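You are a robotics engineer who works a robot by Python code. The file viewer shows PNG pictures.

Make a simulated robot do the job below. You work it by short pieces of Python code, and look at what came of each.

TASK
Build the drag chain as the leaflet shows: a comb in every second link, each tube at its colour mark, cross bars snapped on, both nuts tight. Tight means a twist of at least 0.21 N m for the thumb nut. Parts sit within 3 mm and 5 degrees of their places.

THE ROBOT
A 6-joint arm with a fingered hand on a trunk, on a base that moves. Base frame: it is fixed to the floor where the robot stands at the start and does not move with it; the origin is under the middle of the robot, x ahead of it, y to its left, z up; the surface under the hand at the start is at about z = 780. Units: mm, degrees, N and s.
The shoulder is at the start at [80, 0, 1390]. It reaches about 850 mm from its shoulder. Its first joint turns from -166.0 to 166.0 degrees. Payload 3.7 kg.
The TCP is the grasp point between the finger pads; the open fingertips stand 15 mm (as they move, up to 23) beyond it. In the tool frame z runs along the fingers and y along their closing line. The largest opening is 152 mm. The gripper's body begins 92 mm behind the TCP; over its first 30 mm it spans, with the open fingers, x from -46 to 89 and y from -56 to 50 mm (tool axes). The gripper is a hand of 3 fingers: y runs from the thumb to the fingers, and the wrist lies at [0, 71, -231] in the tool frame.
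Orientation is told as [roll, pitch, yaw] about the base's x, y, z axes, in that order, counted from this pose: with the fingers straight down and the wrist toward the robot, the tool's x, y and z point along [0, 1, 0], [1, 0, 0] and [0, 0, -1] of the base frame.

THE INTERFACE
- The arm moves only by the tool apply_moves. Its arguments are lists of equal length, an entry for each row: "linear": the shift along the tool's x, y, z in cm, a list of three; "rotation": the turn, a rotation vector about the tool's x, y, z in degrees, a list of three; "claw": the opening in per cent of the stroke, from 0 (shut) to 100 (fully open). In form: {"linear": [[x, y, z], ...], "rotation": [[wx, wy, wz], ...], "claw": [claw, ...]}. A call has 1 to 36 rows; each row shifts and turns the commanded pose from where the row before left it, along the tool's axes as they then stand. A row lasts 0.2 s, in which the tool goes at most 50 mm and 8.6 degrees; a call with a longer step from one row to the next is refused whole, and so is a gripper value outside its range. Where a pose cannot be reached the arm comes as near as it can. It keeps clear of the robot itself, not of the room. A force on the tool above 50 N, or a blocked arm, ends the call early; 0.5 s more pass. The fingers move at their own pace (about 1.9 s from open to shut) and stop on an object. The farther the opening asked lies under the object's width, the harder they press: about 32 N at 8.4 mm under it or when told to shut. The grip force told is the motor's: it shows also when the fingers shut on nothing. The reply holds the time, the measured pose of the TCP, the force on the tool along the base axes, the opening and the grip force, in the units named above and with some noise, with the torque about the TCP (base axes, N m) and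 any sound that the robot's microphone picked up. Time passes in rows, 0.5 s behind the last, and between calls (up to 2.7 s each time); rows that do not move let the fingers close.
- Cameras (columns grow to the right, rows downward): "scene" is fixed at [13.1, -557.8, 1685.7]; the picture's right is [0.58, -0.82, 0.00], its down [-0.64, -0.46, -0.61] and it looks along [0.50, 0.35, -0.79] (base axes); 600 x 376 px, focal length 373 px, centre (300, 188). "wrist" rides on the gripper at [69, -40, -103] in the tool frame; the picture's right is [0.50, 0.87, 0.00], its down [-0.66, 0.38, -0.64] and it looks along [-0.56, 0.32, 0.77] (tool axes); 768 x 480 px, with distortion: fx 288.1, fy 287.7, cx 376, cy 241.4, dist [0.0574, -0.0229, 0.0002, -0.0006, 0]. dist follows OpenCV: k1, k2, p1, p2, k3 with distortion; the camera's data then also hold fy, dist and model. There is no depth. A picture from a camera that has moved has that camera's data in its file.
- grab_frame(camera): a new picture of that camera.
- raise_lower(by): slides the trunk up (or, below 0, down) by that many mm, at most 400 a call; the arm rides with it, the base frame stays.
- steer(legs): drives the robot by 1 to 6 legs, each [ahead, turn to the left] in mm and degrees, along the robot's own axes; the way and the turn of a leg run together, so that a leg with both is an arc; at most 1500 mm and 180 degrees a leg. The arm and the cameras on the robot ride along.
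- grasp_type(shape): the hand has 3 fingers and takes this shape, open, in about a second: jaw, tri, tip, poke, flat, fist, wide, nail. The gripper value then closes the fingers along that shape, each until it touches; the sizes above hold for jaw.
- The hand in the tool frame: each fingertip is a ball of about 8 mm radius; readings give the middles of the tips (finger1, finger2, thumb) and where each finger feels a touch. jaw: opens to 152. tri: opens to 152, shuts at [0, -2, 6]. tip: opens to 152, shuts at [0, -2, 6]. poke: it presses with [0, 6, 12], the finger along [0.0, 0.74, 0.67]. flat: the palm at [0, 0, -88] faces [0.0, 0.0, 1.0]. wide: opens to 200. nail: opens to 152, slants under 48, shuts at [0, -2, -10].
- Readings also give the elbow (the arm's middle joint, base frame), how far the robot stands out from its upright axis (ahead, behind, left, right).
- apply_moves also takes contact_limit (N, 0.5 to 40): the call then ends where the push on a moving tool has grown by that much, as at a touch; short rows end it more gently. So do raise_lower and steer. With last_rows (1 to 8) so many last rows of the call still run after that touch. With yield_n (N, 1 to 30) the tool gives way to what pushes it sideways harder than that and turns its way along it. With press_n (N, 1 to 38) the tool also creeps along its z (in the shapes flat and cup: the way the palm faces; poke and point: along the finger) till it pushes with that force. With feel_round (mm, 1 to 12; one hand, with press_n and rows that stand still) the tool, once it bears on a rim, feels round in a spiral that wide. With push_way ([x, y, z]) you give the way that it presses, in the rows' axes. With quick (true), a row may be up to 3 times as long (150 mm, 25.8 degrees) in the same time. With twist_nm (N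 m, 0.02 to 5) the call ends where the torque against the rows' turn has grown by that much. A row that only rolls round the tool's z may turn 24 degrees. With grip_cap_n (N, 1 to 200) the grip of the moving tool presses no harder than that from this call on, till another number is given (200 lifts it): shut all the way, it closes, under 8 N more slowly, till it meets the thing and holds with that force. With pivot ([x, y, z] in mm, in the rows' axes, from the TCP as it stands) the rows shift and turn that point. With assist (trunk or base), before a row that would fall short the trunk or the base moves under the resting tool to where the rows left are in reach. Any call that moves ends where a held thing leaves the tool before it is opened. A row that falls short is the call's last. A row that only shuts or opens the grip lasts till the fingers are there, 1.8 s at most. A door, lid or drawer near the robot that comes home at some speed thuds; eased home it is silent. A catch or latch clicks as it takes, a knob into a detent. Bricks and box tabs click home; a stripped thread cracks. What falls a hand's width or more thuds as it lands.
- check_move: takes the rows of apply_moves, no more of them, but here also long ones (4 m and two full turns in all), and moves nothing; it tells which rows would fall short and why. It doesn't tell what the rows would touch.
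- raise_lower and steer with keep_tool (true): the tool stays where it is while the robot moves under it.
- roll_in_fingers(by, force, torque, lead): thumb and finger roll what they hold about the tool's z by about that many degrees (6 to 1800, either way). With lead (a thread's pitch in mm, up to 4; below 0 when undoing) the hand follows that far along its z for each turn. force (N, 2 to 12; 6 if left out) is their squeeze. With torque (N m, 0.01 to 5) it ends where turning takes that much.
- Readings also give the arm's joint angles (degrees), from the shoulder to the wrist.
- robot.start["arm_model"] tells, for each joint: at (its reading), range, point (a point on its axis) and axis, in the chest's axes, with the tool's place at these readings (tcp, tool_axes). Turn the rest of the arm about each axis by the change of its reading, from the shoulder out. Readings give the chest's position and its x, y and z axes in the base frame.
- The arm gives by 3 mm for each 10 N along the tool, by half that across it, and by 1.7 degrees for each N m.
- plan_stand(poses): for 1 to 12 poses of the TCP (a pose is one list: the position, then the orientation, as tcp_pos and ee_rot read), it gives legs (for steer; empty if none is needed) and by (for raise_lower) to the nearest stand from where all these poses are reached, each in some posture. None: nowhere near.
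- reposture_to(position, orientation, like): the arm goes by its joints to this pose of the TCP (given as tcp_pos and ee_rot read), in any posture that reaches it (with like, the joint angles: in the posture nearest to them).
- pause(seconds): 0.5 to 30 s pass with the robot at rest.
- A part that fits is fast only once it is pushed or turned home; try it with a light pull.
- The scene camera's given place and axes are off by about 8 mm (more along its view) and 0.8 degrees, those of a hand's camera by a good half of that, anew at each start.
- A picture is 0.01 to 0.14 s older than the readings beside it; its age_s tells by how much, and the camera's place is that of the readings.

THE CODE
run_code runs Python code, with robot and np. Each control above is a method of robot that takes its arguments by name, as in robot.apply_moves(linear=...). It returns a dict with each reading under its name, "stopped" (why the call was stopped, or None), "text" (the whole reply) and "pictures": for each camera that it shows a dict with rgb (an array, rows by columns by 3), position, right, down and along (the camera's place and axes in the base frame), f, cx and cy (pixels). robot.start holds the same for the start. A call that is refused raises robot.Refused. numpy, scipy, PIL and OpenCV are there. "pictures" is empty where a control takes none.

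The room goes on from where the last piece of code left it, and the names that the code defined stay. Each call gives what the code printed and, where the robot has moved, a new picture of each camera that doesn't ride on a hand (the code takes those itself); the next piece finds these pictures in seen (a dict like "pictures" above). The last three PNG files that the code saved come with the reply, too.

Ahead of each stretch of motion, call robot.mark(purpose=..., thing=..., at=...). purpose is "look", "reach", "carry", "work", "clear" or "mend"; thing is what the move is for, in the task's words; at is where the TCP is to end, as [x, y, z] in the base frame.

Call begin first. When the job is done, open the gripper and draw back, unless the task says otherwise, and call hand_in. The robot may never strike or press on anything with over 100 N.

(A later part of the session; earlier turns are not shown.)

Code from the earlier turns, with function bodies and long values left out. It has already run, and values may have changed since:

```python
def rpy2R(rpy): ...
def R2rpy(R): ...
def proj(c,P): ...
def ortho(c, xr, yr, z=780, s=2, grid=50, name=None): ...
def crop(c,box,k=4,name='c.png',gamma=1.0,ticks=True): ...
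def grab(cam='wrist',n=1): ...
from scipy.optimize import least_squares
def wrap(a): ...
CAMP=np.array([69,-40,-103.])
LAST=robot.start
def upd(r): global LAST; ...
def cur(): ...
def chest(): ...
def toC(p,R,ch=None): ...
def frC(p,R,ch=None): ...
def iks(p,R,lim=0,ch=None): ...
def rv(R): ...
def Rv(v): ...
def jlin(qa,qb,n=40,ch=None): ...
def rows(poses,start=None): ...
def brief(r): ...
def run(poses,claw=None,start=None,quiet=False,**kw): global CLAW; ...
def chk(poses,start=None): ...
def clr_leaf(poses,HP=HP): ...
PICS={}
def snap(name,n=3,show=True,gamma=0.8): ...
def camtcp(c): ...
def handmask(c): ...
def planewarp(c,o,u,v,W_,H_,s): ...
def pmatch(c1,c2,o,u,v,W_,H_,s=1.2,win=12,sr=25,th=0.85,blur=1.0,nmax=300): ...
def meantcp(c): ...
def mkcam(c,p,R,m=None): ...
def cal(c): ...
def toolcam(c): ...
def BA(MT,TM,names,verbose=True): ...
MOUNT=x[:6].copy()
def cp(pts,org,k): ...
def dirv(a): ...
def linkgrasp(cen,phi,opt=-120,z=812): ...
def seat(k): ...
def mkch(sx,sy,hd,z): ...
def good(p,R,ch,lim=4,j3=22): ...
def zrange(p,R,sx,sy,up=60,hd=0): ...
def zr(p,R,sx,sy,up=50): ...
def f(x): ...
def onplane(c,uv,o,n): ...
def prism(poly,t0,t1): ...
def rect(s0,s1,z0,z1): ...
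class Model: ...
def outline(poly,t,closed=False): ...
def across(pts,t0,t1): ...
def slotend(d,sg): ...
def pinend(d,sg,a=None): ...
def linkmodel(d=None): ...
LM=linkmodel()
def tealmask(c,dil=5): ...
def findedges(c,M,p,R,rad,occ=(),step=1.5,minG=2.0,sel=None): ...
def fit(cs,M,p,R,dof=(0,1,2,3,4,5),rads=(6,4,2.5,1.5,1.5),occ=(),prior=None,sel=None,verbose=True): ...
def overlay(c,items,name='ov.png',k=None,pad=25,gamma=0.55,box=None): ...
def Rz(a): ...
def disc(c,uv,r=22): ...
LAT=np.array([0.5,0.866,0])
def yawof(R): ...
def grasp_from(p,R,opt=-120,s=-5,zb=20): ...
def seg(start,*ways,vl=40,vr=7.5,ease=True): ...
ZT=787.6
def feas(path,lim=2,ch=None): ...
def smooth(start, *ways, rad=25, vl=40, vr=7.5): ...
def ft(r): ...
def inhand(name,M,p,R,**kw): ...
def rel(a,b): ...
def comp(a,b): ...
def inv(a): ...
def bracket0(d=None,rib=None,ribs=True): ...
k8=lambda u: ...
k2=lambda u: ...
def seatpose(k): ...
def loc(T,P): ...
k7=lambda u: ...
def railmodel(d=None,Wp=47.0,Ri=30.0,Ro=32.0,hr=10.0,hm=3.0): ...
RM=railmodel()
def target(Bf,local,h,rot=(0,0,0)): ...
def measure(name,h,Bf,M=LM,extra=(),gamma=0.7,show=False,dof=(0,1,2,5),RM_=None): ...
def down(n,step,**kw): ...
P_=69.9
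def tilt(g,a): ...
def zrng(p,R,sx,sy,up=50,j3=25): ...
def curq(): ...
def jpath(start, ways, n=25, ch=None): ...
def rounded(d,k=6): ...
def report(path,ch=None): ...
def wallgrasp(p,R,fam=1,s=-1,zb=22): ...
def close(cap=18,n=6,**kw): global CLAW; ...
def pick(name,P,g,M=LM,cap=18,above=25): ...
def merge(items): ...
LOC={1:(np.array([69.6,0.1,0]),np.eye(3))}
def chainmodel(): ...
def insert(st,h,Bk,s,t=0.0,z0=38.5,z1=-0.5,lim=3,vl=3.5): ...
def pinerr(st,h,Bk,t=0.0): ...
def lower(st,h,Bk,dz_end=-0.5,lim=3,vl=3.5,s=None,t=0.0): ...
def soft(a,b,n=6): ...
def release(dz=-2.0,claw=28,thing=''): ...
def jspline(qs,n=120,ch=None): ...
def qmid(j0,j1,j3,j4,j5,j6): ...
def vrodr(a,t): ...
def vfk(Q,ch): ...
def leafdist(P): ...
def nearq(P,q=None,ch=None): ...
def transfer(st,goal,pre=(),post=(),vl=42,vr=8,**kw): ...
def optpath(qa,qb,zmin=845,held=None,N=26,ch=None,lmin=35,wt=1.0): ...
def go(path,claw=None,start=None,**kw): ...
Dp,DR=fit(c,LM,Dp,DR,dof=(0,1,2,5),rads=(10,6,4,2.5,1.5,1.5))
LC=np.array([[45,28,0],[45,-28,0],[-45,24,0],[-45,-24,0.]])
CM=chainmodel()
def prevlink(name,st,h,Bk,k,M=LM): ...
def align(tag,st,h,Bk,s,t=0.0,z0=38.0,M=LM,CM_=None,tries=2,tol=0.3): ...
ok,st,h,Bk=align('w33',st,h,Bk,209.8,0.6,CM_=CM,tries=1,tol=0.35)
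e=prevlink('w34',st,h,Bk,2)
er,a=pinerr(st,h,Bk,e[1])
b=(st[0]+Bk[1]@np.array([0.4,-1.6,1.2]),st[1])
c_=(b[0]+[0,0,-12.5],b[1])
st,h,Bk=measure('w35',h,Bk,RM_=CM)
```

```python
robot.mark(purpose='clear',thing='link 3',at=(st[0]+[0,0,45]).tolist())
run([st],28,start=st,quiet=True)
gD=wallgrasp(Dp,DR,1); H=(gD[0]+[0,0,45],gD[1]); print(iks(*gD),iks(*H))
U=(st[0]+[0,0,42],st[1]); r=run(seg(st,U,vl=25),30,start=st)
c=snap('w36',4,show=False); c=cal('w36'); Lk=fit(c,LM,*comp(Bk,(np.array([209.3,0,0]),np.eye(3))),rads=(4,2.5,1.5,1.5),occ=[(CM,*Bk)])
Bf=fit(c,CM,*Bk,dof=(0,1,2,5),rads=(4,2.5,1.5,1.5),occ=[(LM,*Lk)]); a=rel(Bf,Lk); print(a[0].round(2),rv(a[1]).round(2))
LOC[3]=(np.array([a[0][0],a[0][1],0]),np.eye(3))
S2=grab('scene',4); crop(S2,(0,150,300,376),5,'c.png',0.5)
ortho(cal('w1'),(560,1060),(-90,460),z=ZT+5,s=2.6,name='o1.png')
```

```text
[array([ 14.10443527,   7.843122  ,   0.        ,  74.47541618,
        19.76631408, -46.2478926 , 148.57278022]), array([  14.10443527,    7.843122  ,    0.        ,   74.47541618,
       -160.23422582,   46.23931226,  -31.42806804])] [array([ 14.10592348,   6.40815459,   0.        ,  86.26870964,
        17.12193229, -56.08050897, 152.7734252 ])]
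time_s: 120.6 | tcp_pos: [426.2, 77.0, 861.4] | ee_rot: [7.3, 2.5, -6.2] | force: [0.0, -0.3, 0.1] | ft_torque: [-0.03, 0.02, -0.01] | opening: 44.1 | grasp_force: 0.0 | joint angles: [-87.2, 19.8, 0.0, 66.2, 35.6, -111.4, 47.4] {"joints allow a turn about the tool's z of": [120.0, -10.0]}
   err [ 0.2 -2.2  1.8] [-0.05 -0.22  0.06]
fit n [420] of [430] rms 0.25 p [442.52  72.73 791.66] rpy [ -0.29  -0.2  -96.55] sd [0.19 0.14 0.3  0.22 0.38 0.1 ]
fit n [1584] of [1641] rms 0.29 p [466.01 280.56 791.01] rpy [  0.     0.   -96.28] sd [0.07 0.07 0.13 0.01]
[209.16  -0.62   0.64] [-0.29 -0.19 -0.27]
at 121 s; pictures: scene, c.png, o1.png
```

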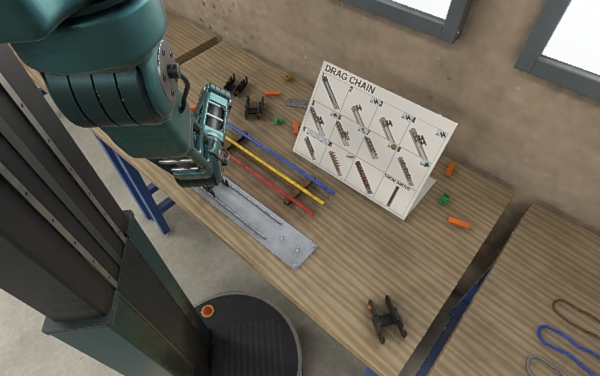

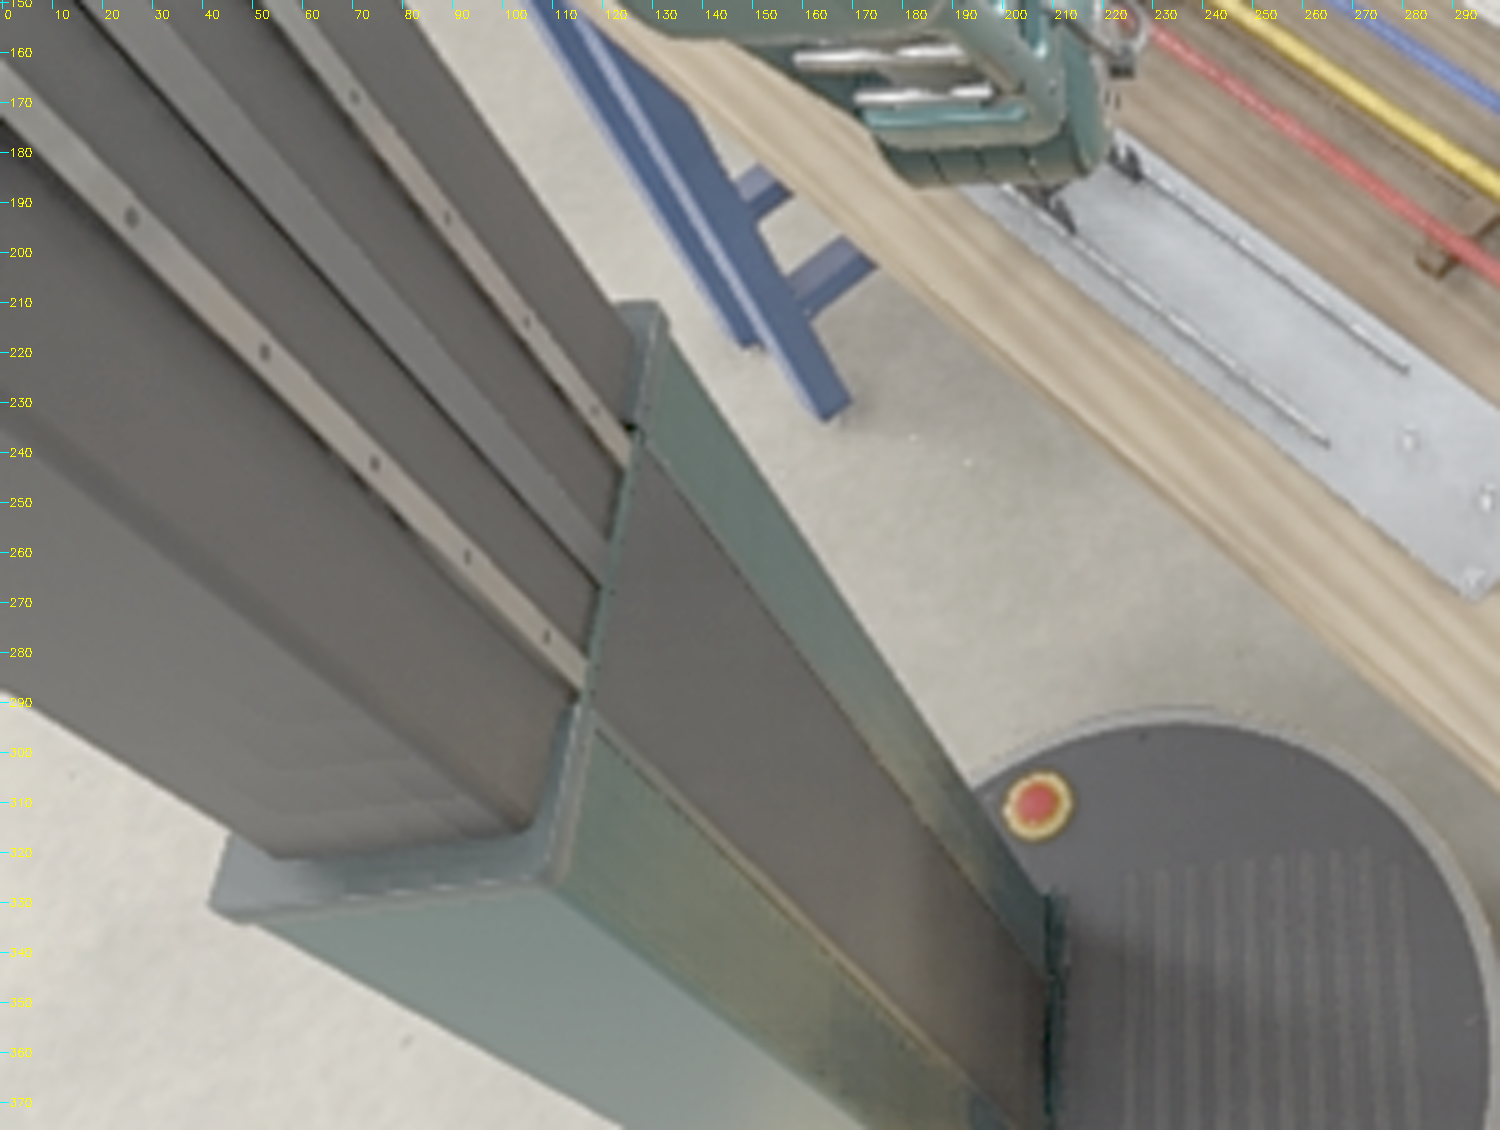

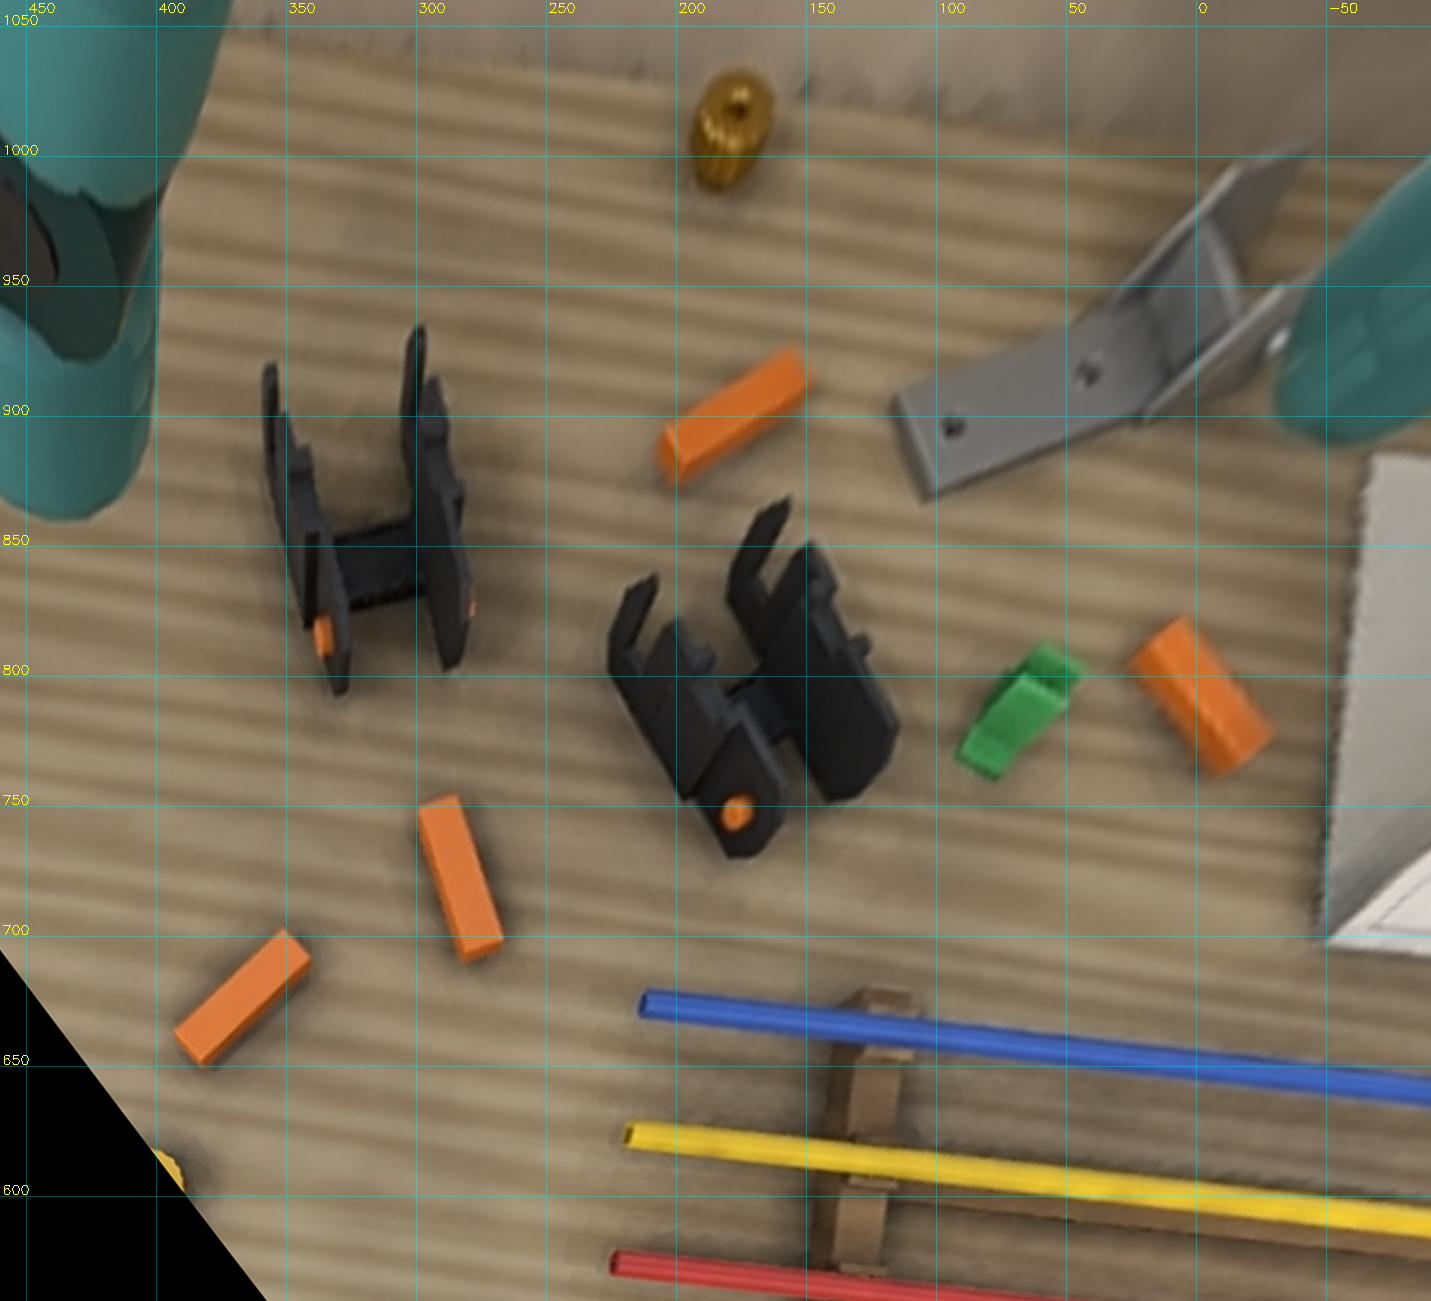

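```python
def plan4(x): return np.array(x[:3]),Rz(x[3])
OBJ={'rail':[467,284,790.3,-96.3],'E0':[517,-372.7,787.8,54.35],'E1':[480,-460,787.7,63.9],'C':[382,-369.5,787.8,163.9],'D':[370.4,-547,787.7,-131],'F':[599.4,-551,787.8,119.5]}
CM1=merge([(RM,np.zeros(3),np.eye(3)),(LM,np.array([69.6,.1,0]),np.eye(3))])
CM2=merge([(RM,np.zeros(3),np.eye(3)),(LM,np.array([69.6,.2,0]),np.eye(3)),(LM,np.array([139.8,.6,0]),np.eye(3))])
CM3=merge([(RM,np.zeros(3),np.eye(3)),(LM,np.array([69.6,.1,0]),np.eye(3)),(LM,np.array([139.7,.0,0]),np.eye(3)),(LM,np.array([209.2,-.5,0]),np.eye(3))])
OBS=[('w0','rail',RM),('w1','rail',RM),('w3','E0',LM),('w4','E0',LM),('w5','E0',LM),('w3','F',LM),('w20','F',LM),('w5','C',LM),('w7','C',LM),('w7','D',LM),('w29','D',LM),('w7','E1',LM),('w29','E1',LM),('w7','rail',RM),('w29','rail',RM),('w5','rail',RM),('w19','rail',CM1),('w28','rail',CM2),('w36','rail',CM3)]
def refit_mount():
    global MOUNT
    ED=[]
    for n,o,M_ in OBS:
        c=cal(n); P=fit(c,M_,*plan4(OBJ[o]),rads=(6,4,2.5,1.5),prior=[4,4,3,.7,.7,.7],verbose=False); e=findedges(c,M_,*P,1.5); k=max(1,len(e[0])//150)
        ED.append((n,o,e[0][::k],e[1][::k],e[2][::k],e[3][::k]))
    names=sorted({n for n,_,_ in OBS}); objs=list(OBJ); base={n:meantcp(PICS[n]) for n in names}; no=6+4*len(objs)
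    def f(x):
        out=[]
        for n,o,P,uv,nn,w in ED:
            i=no+6*names.index(n); c=mkcam(PICS[n],base[n][0]+x[i:i+3],Rv(x[i+3:i+6])@base[n][1],x[:6]); j=6+4*objs.index(o); p,R=plan4(x[j:j+4])
            r=((proj(c,P@R.T+p)-uv)*nn).sum(1)*w/0.5; out.append(np.sign(r)*np.sqrt(np.log1p(r*r)))
        zs=x[8:no:4][1:]
        return np.r_[np.concatenate(out),(x[no:].reshape(-1,6)/np.array([.9,.9,.8,.12,.12,.15])).ravel(),x[:3]/3,x[3:6]/.4,(zs-zs.mean())/0.05,((CAMP+x[:3])@LAT-0.85)/0.25]
    s=least_squares(f,np.r_[MOUNT,np.concatenate([OBJ[o] for o in objs]),np.zeros(6*len(names))],max_nfev=25)
    sd=np.sqrt(np.diag(np.linalg.inv(s.jac.T@s.jac))); print('mount',s.x[:6].round(2),'sd',sd[:6].round(2))
    for i,o in enumerate(objs): OBJ[o]=s.x[6+4*i:10+4*i]; print(o,OBJ[o].round(2))
    print(dict(zip(names,s.x[no:].reshape(-1,6).round(1).tolist()))); MOUNT=s.x[:6].copy()
refit_mount()
k5=lambda u: cp(u,(0,150),5); Rb=Rz(-49.4); ob=np.array([128.7,-152.6,0])
s=least_squares(lambda x:(proj(S2,np.array([[x[0],x[1],x[2]],[x[0],-x[1],x[2]],[x[3],-x[1],x[2]]])@Rb.T+ob)-k5([[660,300],[555,880],[208,905]])).ravel(),[-50,120,900,-170]); print('column',s.x.round(),s.fun.round(1))
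```

```text
mount [ 0.03  1.38 -2.88  0.32  0.27 -0.12] sd [0.33 0.25 1.63 0.05 0.05 0.06]
rail [467.   284.55 795.31 -96.31]
E0 [ 516.07 -373.22  793.02   54.33]
E1 [ 479.22 -459.91  793.03   64.07]
C [ 381.47 -368.54  793.06  163.92]
D [ 370.07 -546.61  793.02 -130.81]
F [ 598.41 -548.54  793.03  119.49]
{'w0': [-0.8, -1.2, -1.2, -0.0, 0.1, -0.0], 'w1': [-0.4, 0.0, -1.0, 0.0, 0.2, -0.0], 'w19': [0.1, -1.9, -0.2, -0.0, -0.0, -0.0], 'w20': [-0.1, 2.1, 0.7, -0.1, -0.1, -0.1], 'w28': [0.8, 0.0, -0.4, -0.0, -0.1, -0.1], 'w29': [-1.1, 0.1, 0.5, -0.1, 0.1, 0.2], 'w3': [0.9, 0.1, -0.2, -0.0, 0.0, 0.1], 'w36': [-0.0, -1.1, -0.3, 0.0, -0.0, 0.0], 'w4': [0.8, 0.9, 0.7, -0.1, -0.0, 0.1], 'w5': [-0.9, -1.0, 0.8, 0.3, 0.1, -0.1], 'w7': [0.6, 1.9, 0.5, -0.2, -0.0, -0.1]}
column [ -70.  118. 1047. -180.] [ 2.2  0.5 -1.8 -0.8  0.   0.4]
at 121 s; pictures: none, as the robot has not moved
```

```python
MOUNT=np.array([0.45,1.0,1.6,0.32,0.27,-0.12])
B0=(np.array([467.0,284.5,790.4]),Rz(-96.3))
Dp,DR=np.array([370.1,-546.6,787.8]),Rz(-130.8)
gD=wallgrasp(Dp,DR,1); H=(gD[0]+[0,0,45],gD[1]); st=meantcp(PICS['w36'])
path=transfer(st,H,zmin=845)
robot.mark(purpose='reach',thing='link 4',at=gD[0].tolist())
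r=go(path,30,st)
c=snap('w37',4,gamma=0.7); c=cal('w37')
Dp,DR=fit(c,LM,Dp,DR,dof=(0,1,2,5),rads=(8,6,4,2.5,1.5,1.5)); overlay(c,[(LM,Dp,DR)],'ov.png')
```

```text
low z [839, 847, 850, 850, 848, 846, 845, 845, 845, 845, 845, 845, 846, 846, 846] leaf 168.0 wall 408.0 elbow z 1106.0 tilt 8.0 q [ -87.   -3.   66.   17. -112.   47.] [ 14.  20. 100.  42. -56. 152.]
rows 29 feasible True
time_s: 126.9 | tcp_pos: [388.1, -557.8, 859.2] | ee_rot: [-0.5, -0.1, 139.7] | force: [0.2, -0.5, -0.1] | ft_torque: [-0.04, -0.01, 0.0] | opening: 44.1 | grasp_force: 0.1 | joint angles: [14.2, 6.8, 0.0, 85.7, 18.0, -56.4, 151.9] {"joints allow a turn about the tool's z of": [10.0, -330.0]}
   err [ 3.   0.5 -1.1] [ 0.44 -0.25  0.5 ]
fit n [541] of [554] rms 0.26 p [ 369.29 -549.83  786.3 ] rpy [   0.      0.   -130.55] sd [0.09 0.09 0.23 0.08]
at 127 s; pictures: scene, w37.png, ov.png
```

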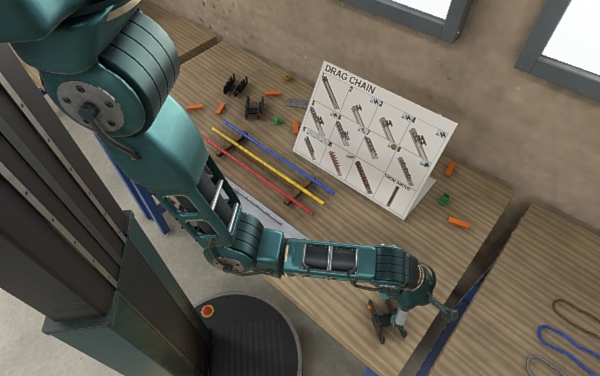

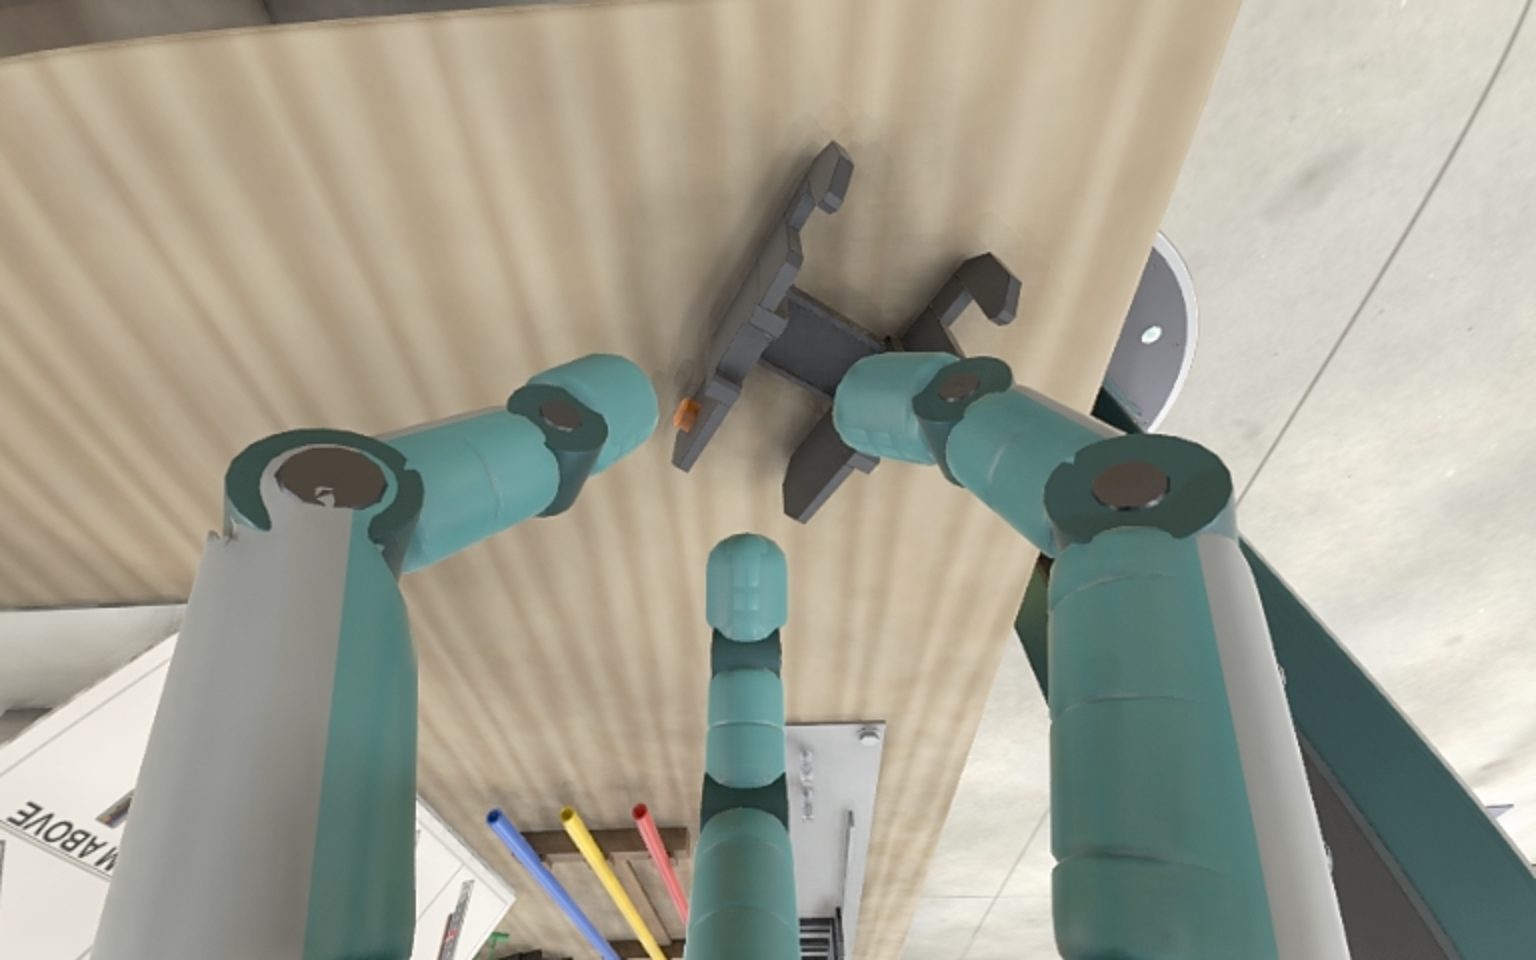

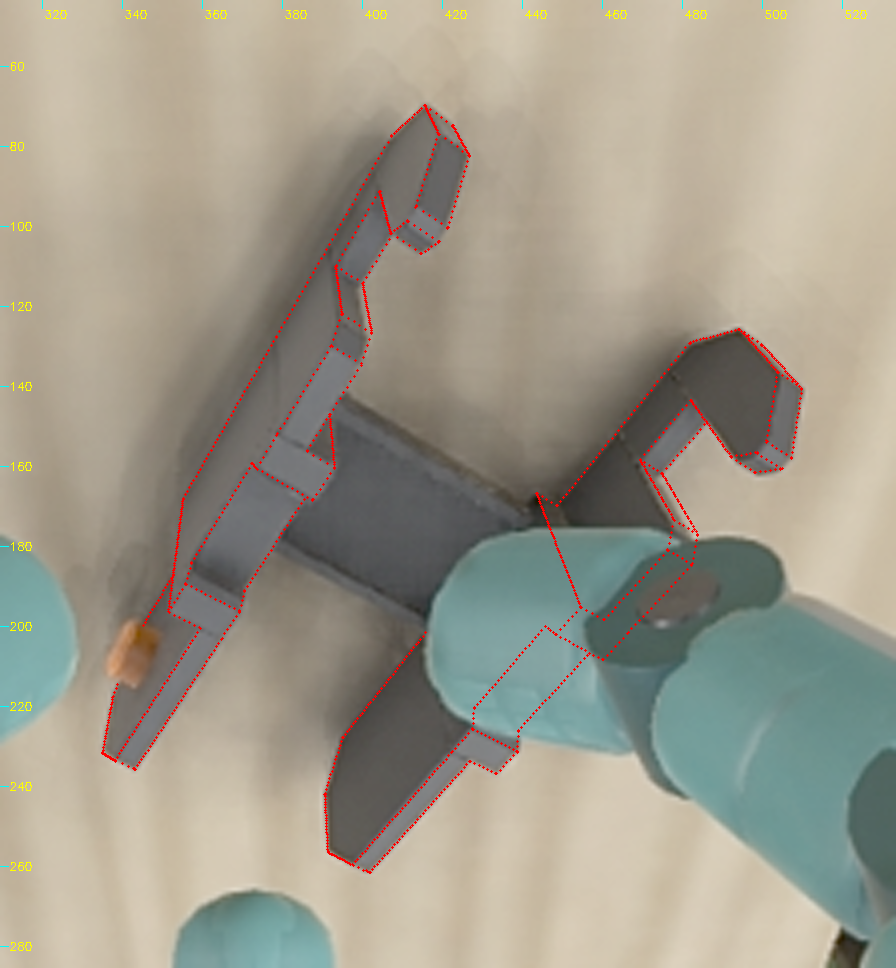

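```python
def wallgrasp(p,R,fam=1,s=-1,zb=22): return p+R@np.array([s,fam*18.3,zb+5.5]),rpy2R([0,0,yawof(R)-90*fam])
gD=wallgrasp(Dp,DR,1)
h,st=pick('w37',(Dp,DR),gD)
chL=(np.array([271,204,chest()[0][2]]),Rz(-10))
T=target(B0,[4*P_,0,58],h); print(iks(*T,0,chL),iks(*target(B0,[4*P_,0,0],h),0,chL))
F_=frC(*toC(*T,chL)); print(F_[0],R2rpy(F_[1]))
path=transfer(st,F_,pre=[(st[0]+[0,0,25],st[1])],zmin=825,held=LC@h[1].T+h[0])
robot.mark(purpose='carry',thing='link 4',at=(T[0]-[0,0,58]).tolist())
r=go(path,0,st); print(r['stands out'],r['elbow'])
```

```text
time_s: 128.1 | tcp_pos: [384.3, -560.7, 814.2] | ee_rot: [0.2, 0.3, 139.3] | force: [-0.1, 0.0, -0.4] | ft_torque: [0.02, -0.04, 0.02] | opening: 44.1 | grasp_force: 0.0 | joint angles: [14.7, 8.0, 0.0, 74.2, 20.4, -46.1, 147.4] {"joints allow a turn about the tool's z of": [10.0, -110.0]}
   err [0.5 0.3 0.4] [-0.35 -0.1  -0.16]
time_s: 130.8 | tcp_pos: [384.2, -560.8, 813.6] | ee_rot: [0.3, 0.3, 139.3] | force: [0.4, 0.1, 0.4] | ft_torque: [0.01, -0.02, 0.02] | opening: 9.4 | grasp_force: 17.7 | joint angles: [14.7, 8.0, 0.0, 74.1, 20.5, -45.9, 147.2] {'mean force': [-0.04, -0.01, 0.2], 'touch': [[10.7, -0.5, 6.7], [-8.6, -0.3, 6.7], [0.1, -8.9, 6.4]], "joints allow a turn about the tool's z of": [10.0, -110.0]}
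  tips [[9.8, 6.3, 3.7], [-8.8, 5.0, 4.6], [-0.3, -13.6, 6.8]] touch [[10.7, -0.5, 6.7], [-8.6, -0.3, 6.7], [0.1, -8.9, 6.4]] grip 17.7 open 9.4
fit n [407] of [429] rms 0.27 p [ 0.64 20.13 25.14] rpy [177.76  -0.16   0.1 ] sd [0.12 0.13 0.18 0.17 0.19 0.08]
shift [-0.36  1.83 -2.36] [-2.24  0.16 -0.1 ]
[array([ 71.3639631 , -20.43555198,   0.        , 114.90017808,
        40.81372303, -83.33653713, 103.94990204])] [array([ 71.3639631 , -18.86671367,   0.        , 101.04767624,
        42.4451573 , -74.13842199,  95.63808926])]
[ 146.49563683 -420.80912112  874.30426268] [  0.16606219   2.23528129 134.5368356 ]
low z [812, 831, 840, 844, 845, 846, 846, 846, 845, 845, 845, 846, 846, 847, 847] leaf 256.0 wall 517.0 elbow z 1105.0 tilt 3.0 q [ 15. -20.  81.  19. -83. 104.] [ 71.   7. 115.  41. -51. 150.]
rows 10 feasible True
time_s: 133.3 | tcp_pos: [147.0, -420.4, 874.7] | ee_rot: [0.0, 2.3, 134.7] | force: [-0.1, 1.0, 0.0] | ft_torque: [-0.01, -0.03, 0.03] | opening: 10.1 | grasp_force: 17.9 | joint angles: [71.4, -20.4, 0.0, 115.0, 40.9, -83.7, 103.9] {'touch': [[10.2, 0.0, 7.2], [-9.1, 0.4, 7.0], [1.0, -8.8, 7.1]], "joints allow a turn about the tool's z of": [50.0, -50.0]}
   err [0.5 0.4 0.4] [ 0.07 -0.16  0.17]
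[277.0, 268.0, 304.0, 304.0] [223.7, -137.0, 1116.5]
at 133 s; pictures: scene, ov.png
```

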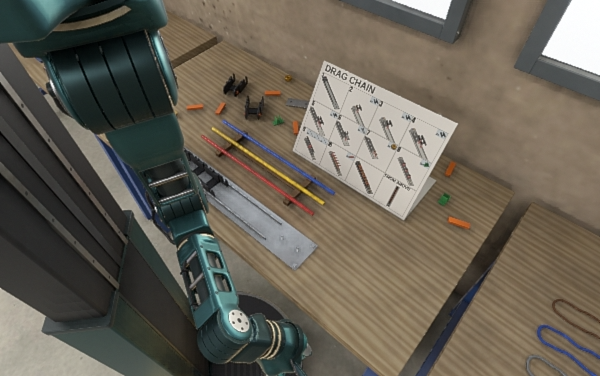

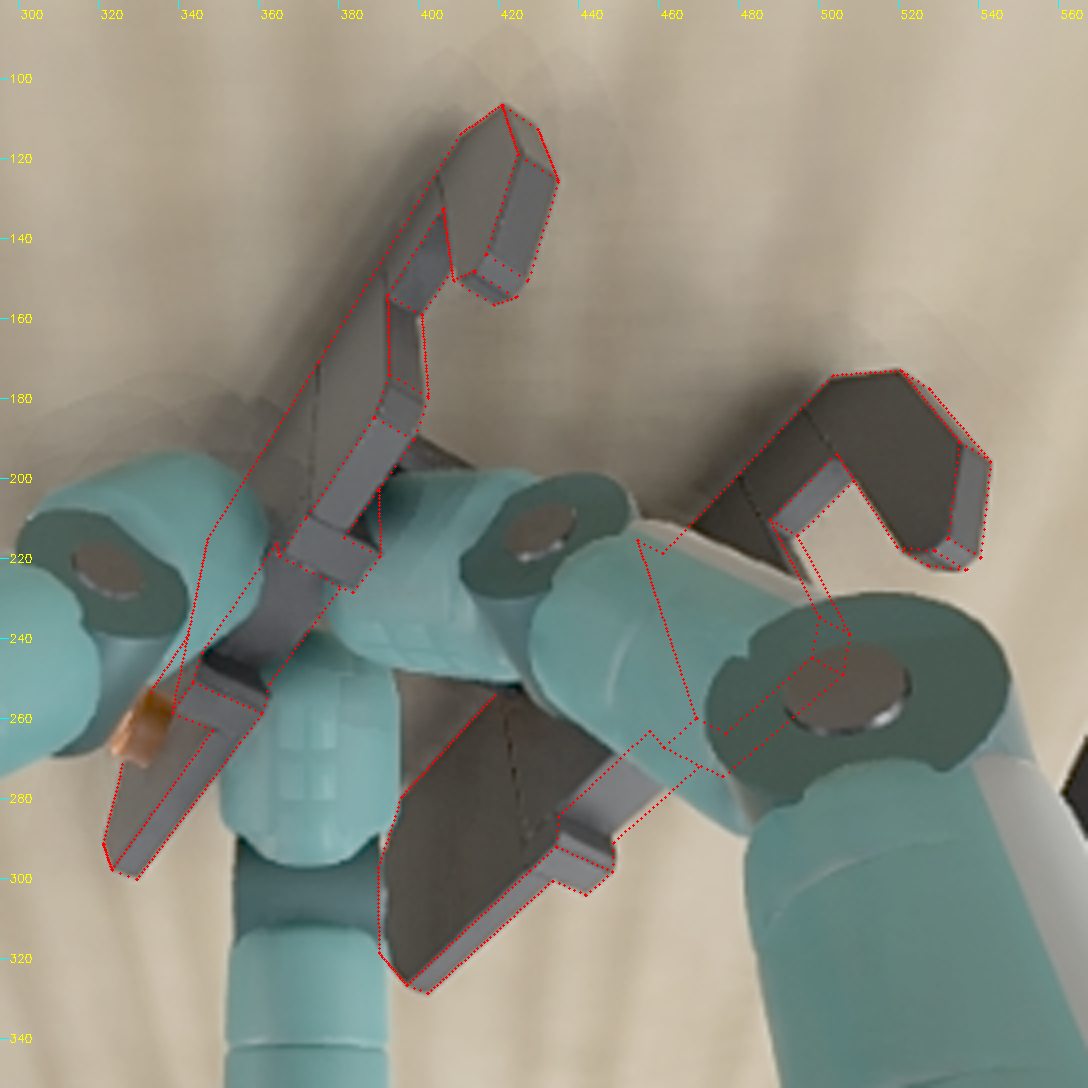

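```python
def base(): return np.array(LAST['robot x, y, heading'],float)
def drive(legs,settle=1.0,**kw):
    r=upd(robot.steer(legs=[[float(a),float(b)] for a,b in legs],**kw)); ex={k:v for k,v in r.items() if k in ('stopped','cut short','sound','sounds') and v}; print('base',r['robot x, y, heading'],'t',r['time_s'],ex)
    if r['stopped'] or 'cut short' in r: print(r['text'])
    if settle: r=upd(robot.pause(seconds=settle)); brief(r)
    return r
r=drive([[0,-45.6],[-378,0]],settle=0); ft(r)
b=base(); d=np.array([271,204])-b[:2]; a=np.degrees(np.arctan2(d[1],d[0])); print(a,np.linalg.norm(d))
if not r['stopped'] and abs(a+10)<8:
    r=drive([[0,wrap(a-b[2])],[np.linalg.norm(d),0]],settle=1.5); ft(r)
    CM=chainmodel(); st,h,Bk=measure('w38',h,B0,RM_=CM,show=True); e=prevlink('w38',st,h,Bk,3)
```

```text
base [165.6, 225.8, -95.7] t 138.4 {}
  tips [[9.8, 6.3, 3.7], [-8.8, 5.0, 4.6], [-0.3, -13.6, 6.8]] touch [[9.8, 0.0, 6.9], [-8.5, 0.1, 7.1], [-0.4, -9.1, 7.2]] grip 17.3 open 9.9
-11.685774033352363 107.63085059591418
base [274.0, 204.8, -12.0] t 143.8 {}
time_s: 145.3 | tcp_pos: [451.0, 1.2, 874.6] | ee_rot: [0.0, 2.2, 172.1] | force: [0.1, 0.7, -0.6] | ft_torque: [0.0, -0.04, 0.02] | opening: 9.9 | grasp_force: 18.5 | joint angles: [71.4, -20.4, 0.0, 115.1, 40.8, -83.7, 104.0] {'mean force': [-0.12, 0.03, -0.64], 'touch': [[10.3, 1.0, 7.2], [-9.8, -0.3, 7.0], [0.0, -9.2, 6.6]]}
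  tips [[9.8, 6.3, 3.7], [-8.8, 5.0, 4.6], [-0.3, -13.6, 6.8]] touch [[10.3, 1.0, 7.2], [-9.8, -0.3, 7.0], [0.0, -9.2, 6.6]] grip 18.5 open 9.9
w38 part in rail [284.7   -2.99  57.74] [ 0.38  0.11 -1.96] | in hand [ 1.03 20.07 25.38] [-1.86 -0.16  0.21] | rail [466.5 285.  790.6] -96.22
fit n [110] of [113] rms 0.21 p [443.1   76.91 790.56] rpy [  0.     0.   -96.49] sd [0.34 0.12 0.16]
fit n [1469] of [1543] rms 0.29 p [466.61 285.3  790.58] rpy [  0.     0.   -96.23] sd [0.37 0.08 0.14 0.01]
prev link [209.39  -0.68   0.  ] [ 0.    0.   -0.27] slot at [244.39  -0.85   0.  ] | rail only [-0.33  0.11  0.03]
at 145 s; pictures: scene, w38.png, ov.png
```

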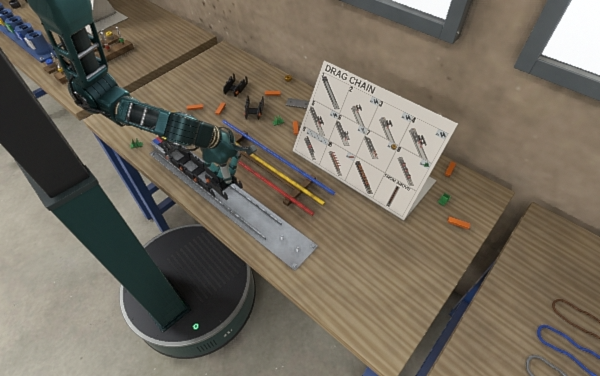

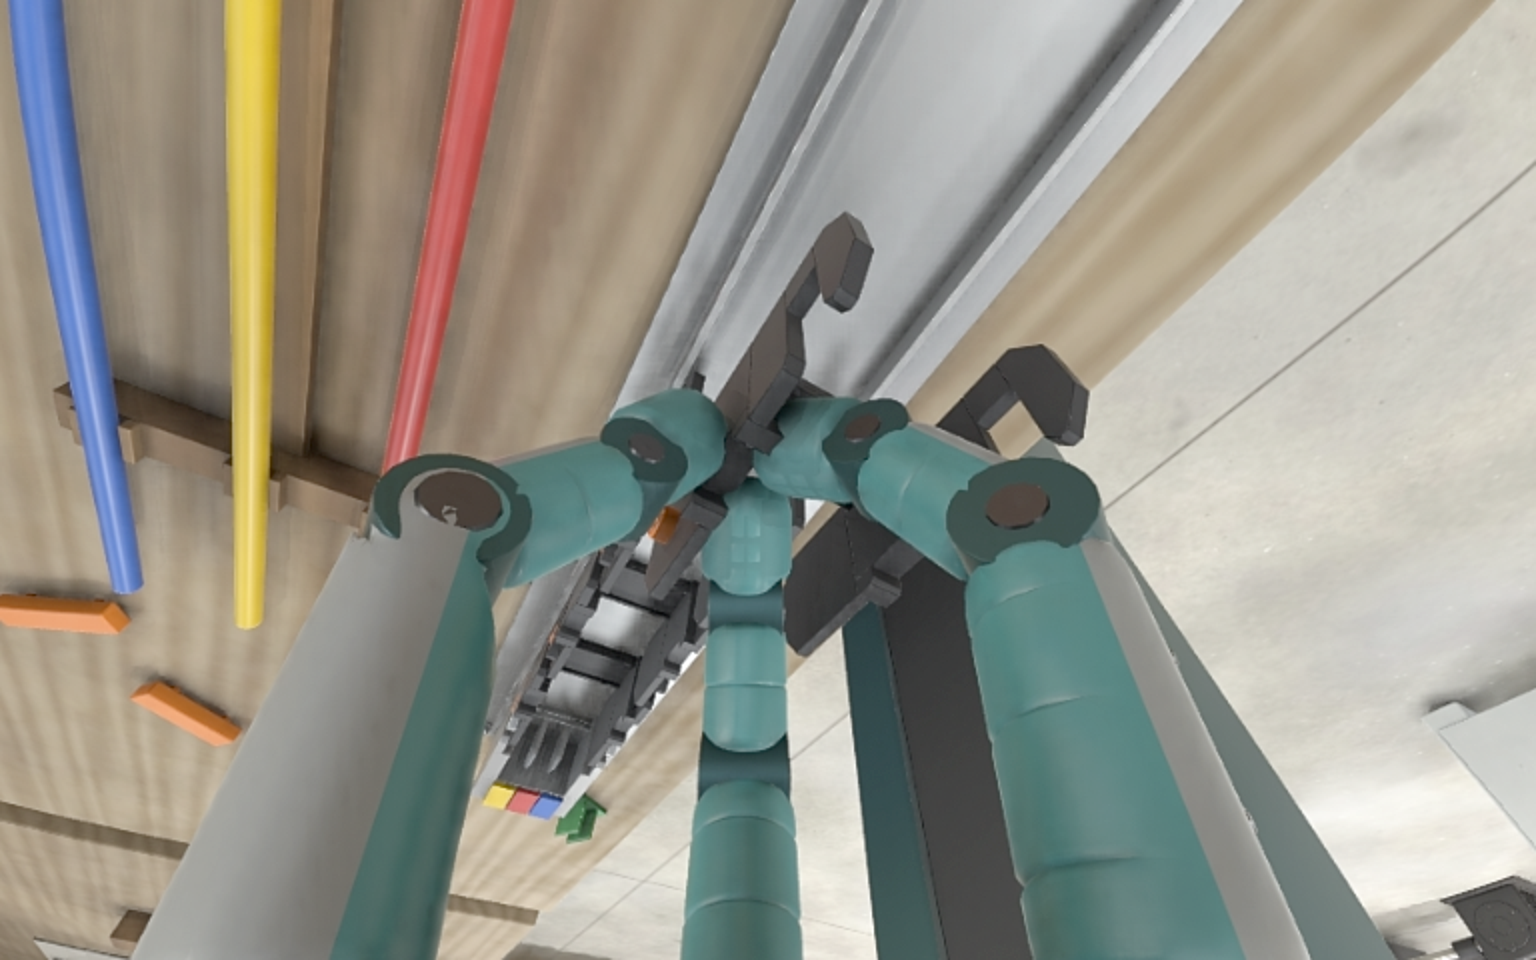

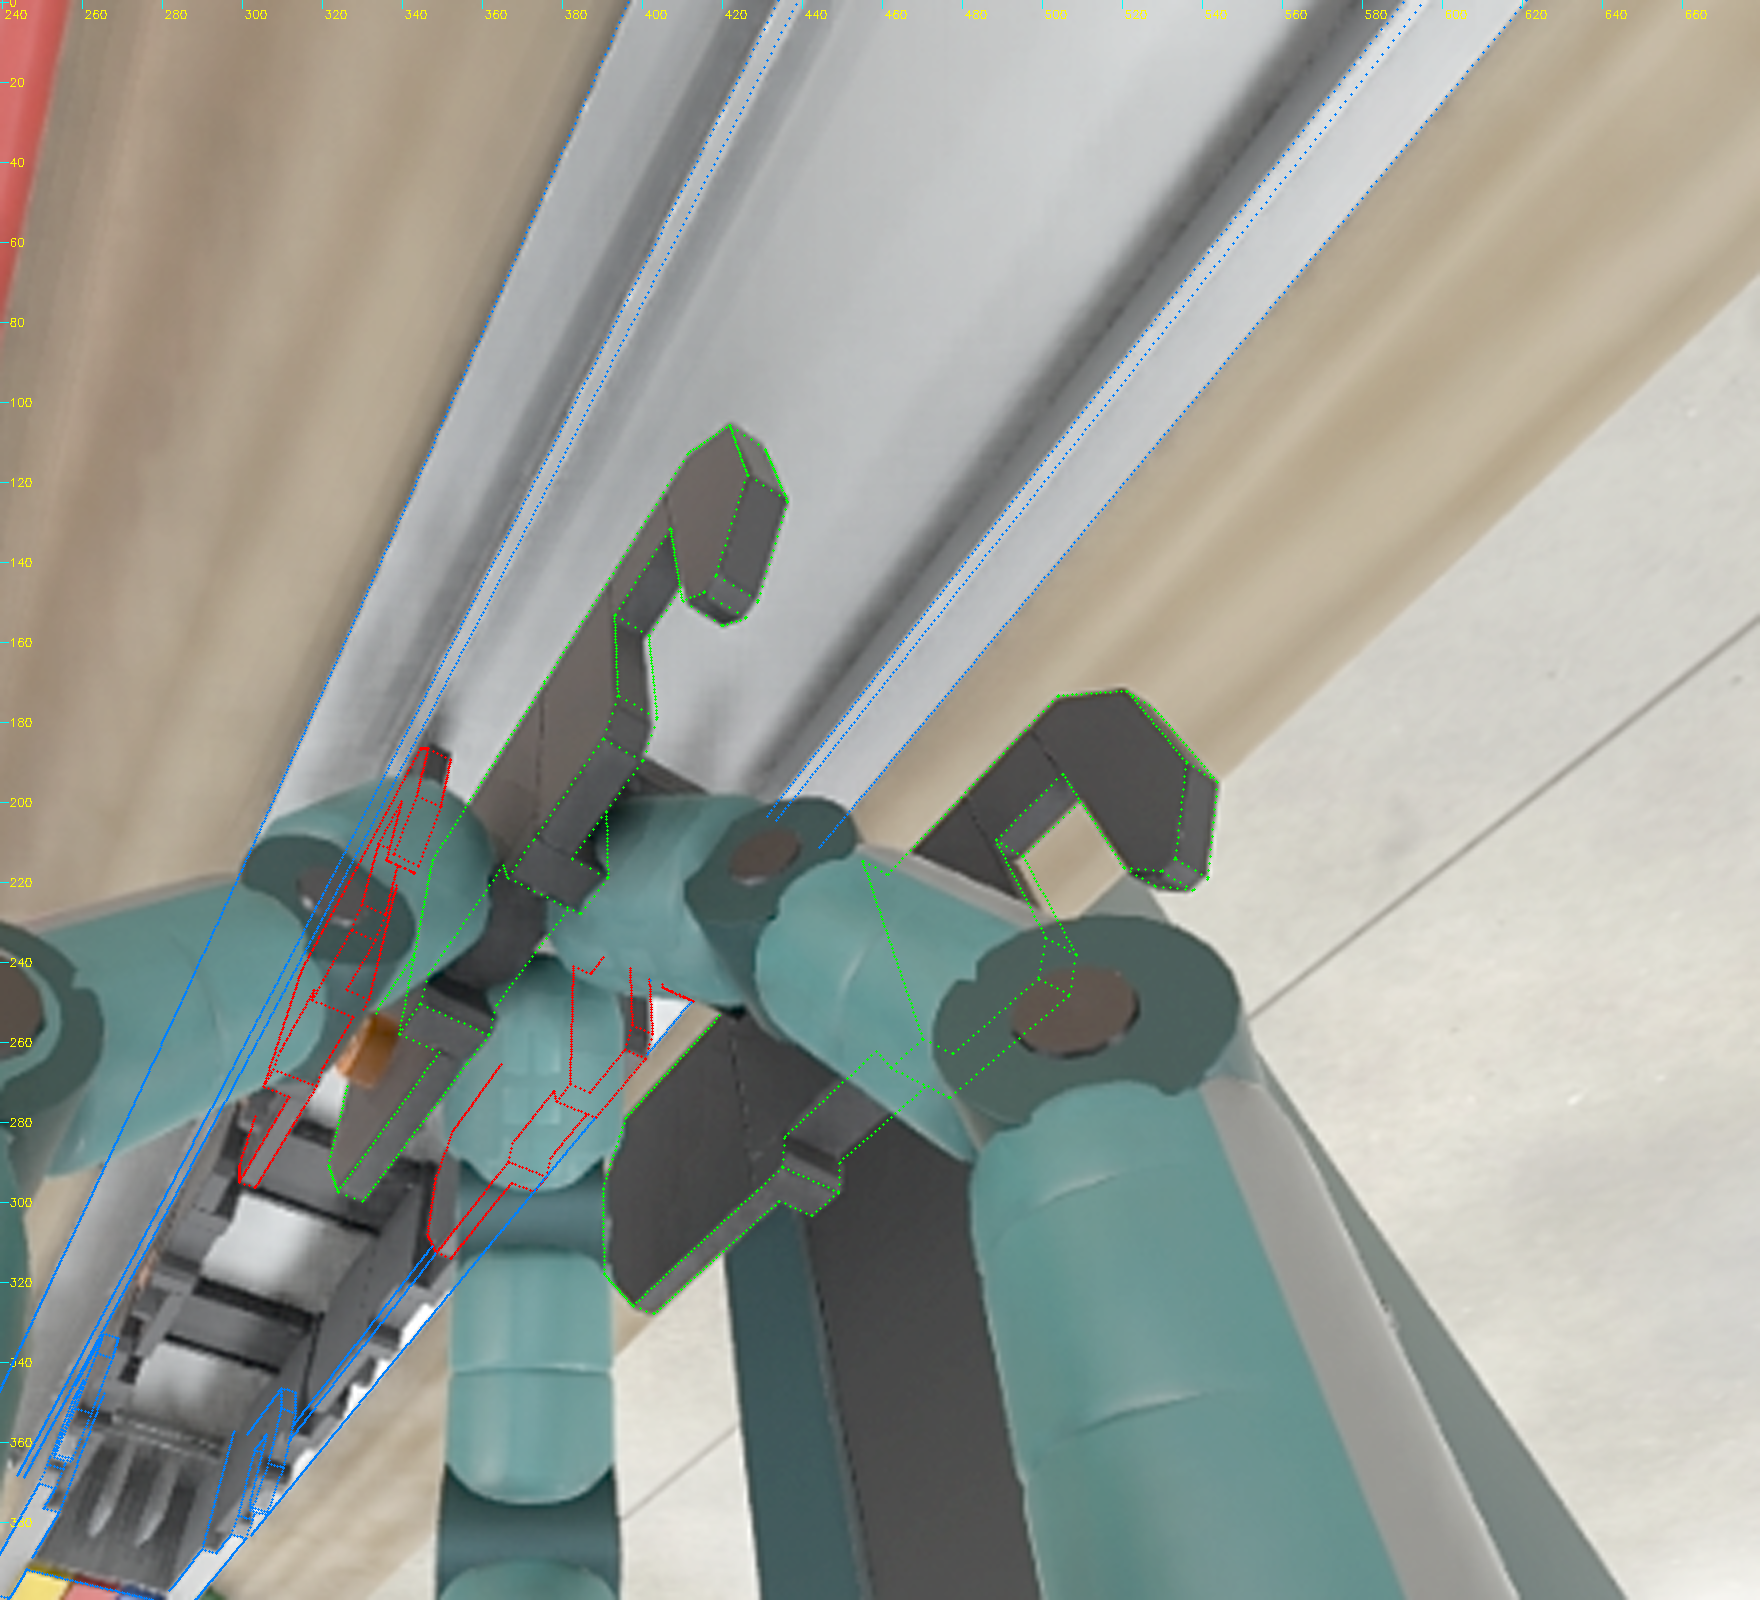

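```python
def lower(st,h,Bk,t_end=-0.1,dz_end=-1.0,lim=3,vl=3.5):
    e,a=pinerr(st,h,Bk,0); z=a[0][2]; dt=t_end-a[0][1]
    m=(st[0]+[0,0,30-z],st[1]); m2=(st[0]+Bk[1]@np.array([0,dt,17-z]),st[1]); b=(st[0]+Bk[1]@np.array([0,dt,dz_end-z]),st[1])
    return run(seg(st,m,m2,b,vl=vl,ease=False),0,start=st,contact_limit=lim),b
robot.mark(purpose='work',thing='link 4',at=target(Bk,[279.4,0,0],h)[0].tolist())
ok,st,h,Bk=align('w39',st,h,Bk,279.4,-0.7,CM_=CM,tol=0.38)
if ok:
    r,T=lower(st,h,Bk); st,h,Bk=measure('w40',h,Bk,RM_=CM)
    overlay(cal('w40'),[(CM,*Bk),(LM,*comp(st,h))],'ov.png',k=4,box=(240,0,680,420),gamma=0.6)
```

```text
lateral err [-0.86 -1.78] s err 5.3
w39_0 part in rail [279.28  -0.09  38.47] [ 0.16  0.02 -0.14] | in hand [ 0.97 20.06 25.45] [-1.79 -0.26  0.23] | rail [466.7 285.  790.4] -96.23
   lateral err [0.72 0.65] s err -0.12
w39_1 part in rail [279.85  -0.81  38.04] [ 0.11  0.01 -0.16] | in hand [ 1.01 20.06 25.39] [-1.84 -0.18  0.22] | rail [466.3 284.9 789.7] -96.19
   lateral err [ 0.01 -0.07] s err 0.45
time_s: 150.1 | tcp_pos: [454.7, 6.3, 850.1] | ee_rot: [0.2, 1.9, 173.9] | force: [0.3, -0.4, 0.6] | ft_torque: [0.03, 0.08, 0.01] | opening: 10.5 | grasp_force: 18.2 | joint angles: [69.9, -20.3, 0.0, 109.5, 41.0, -79.8, 100.1] {'stopped': "stopped in row 4: the force on the tool changed by as much as was asked; the commanded pose now lies on the row's line, as far along as the tool got", 'touch': [[10.5, 0.5, 9.3], [-9.3, 0.3, 9.1], [0.4, -10.5, 7.5]], "joints allow a turn about the tool's z of": [50.0, -50.0], 'stopped in row 4': "the force on the tool changed by as much as was asked; the commanded pose now lies on the row's line, as far along as the tool got"}
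   err [-0.5  0.6 35.4] [-0.01  0.05  0.02]
w40 part in rail [278.88  -1.86  33.57] [-2.65  2.03 -0.24] | in hand [ 0.07 20.87 24.09] [-4.51 -2.21  0.38] | rail [467.5 284.6 790.6] -96.29
at 150 s; pictures: scene, ov.png
```

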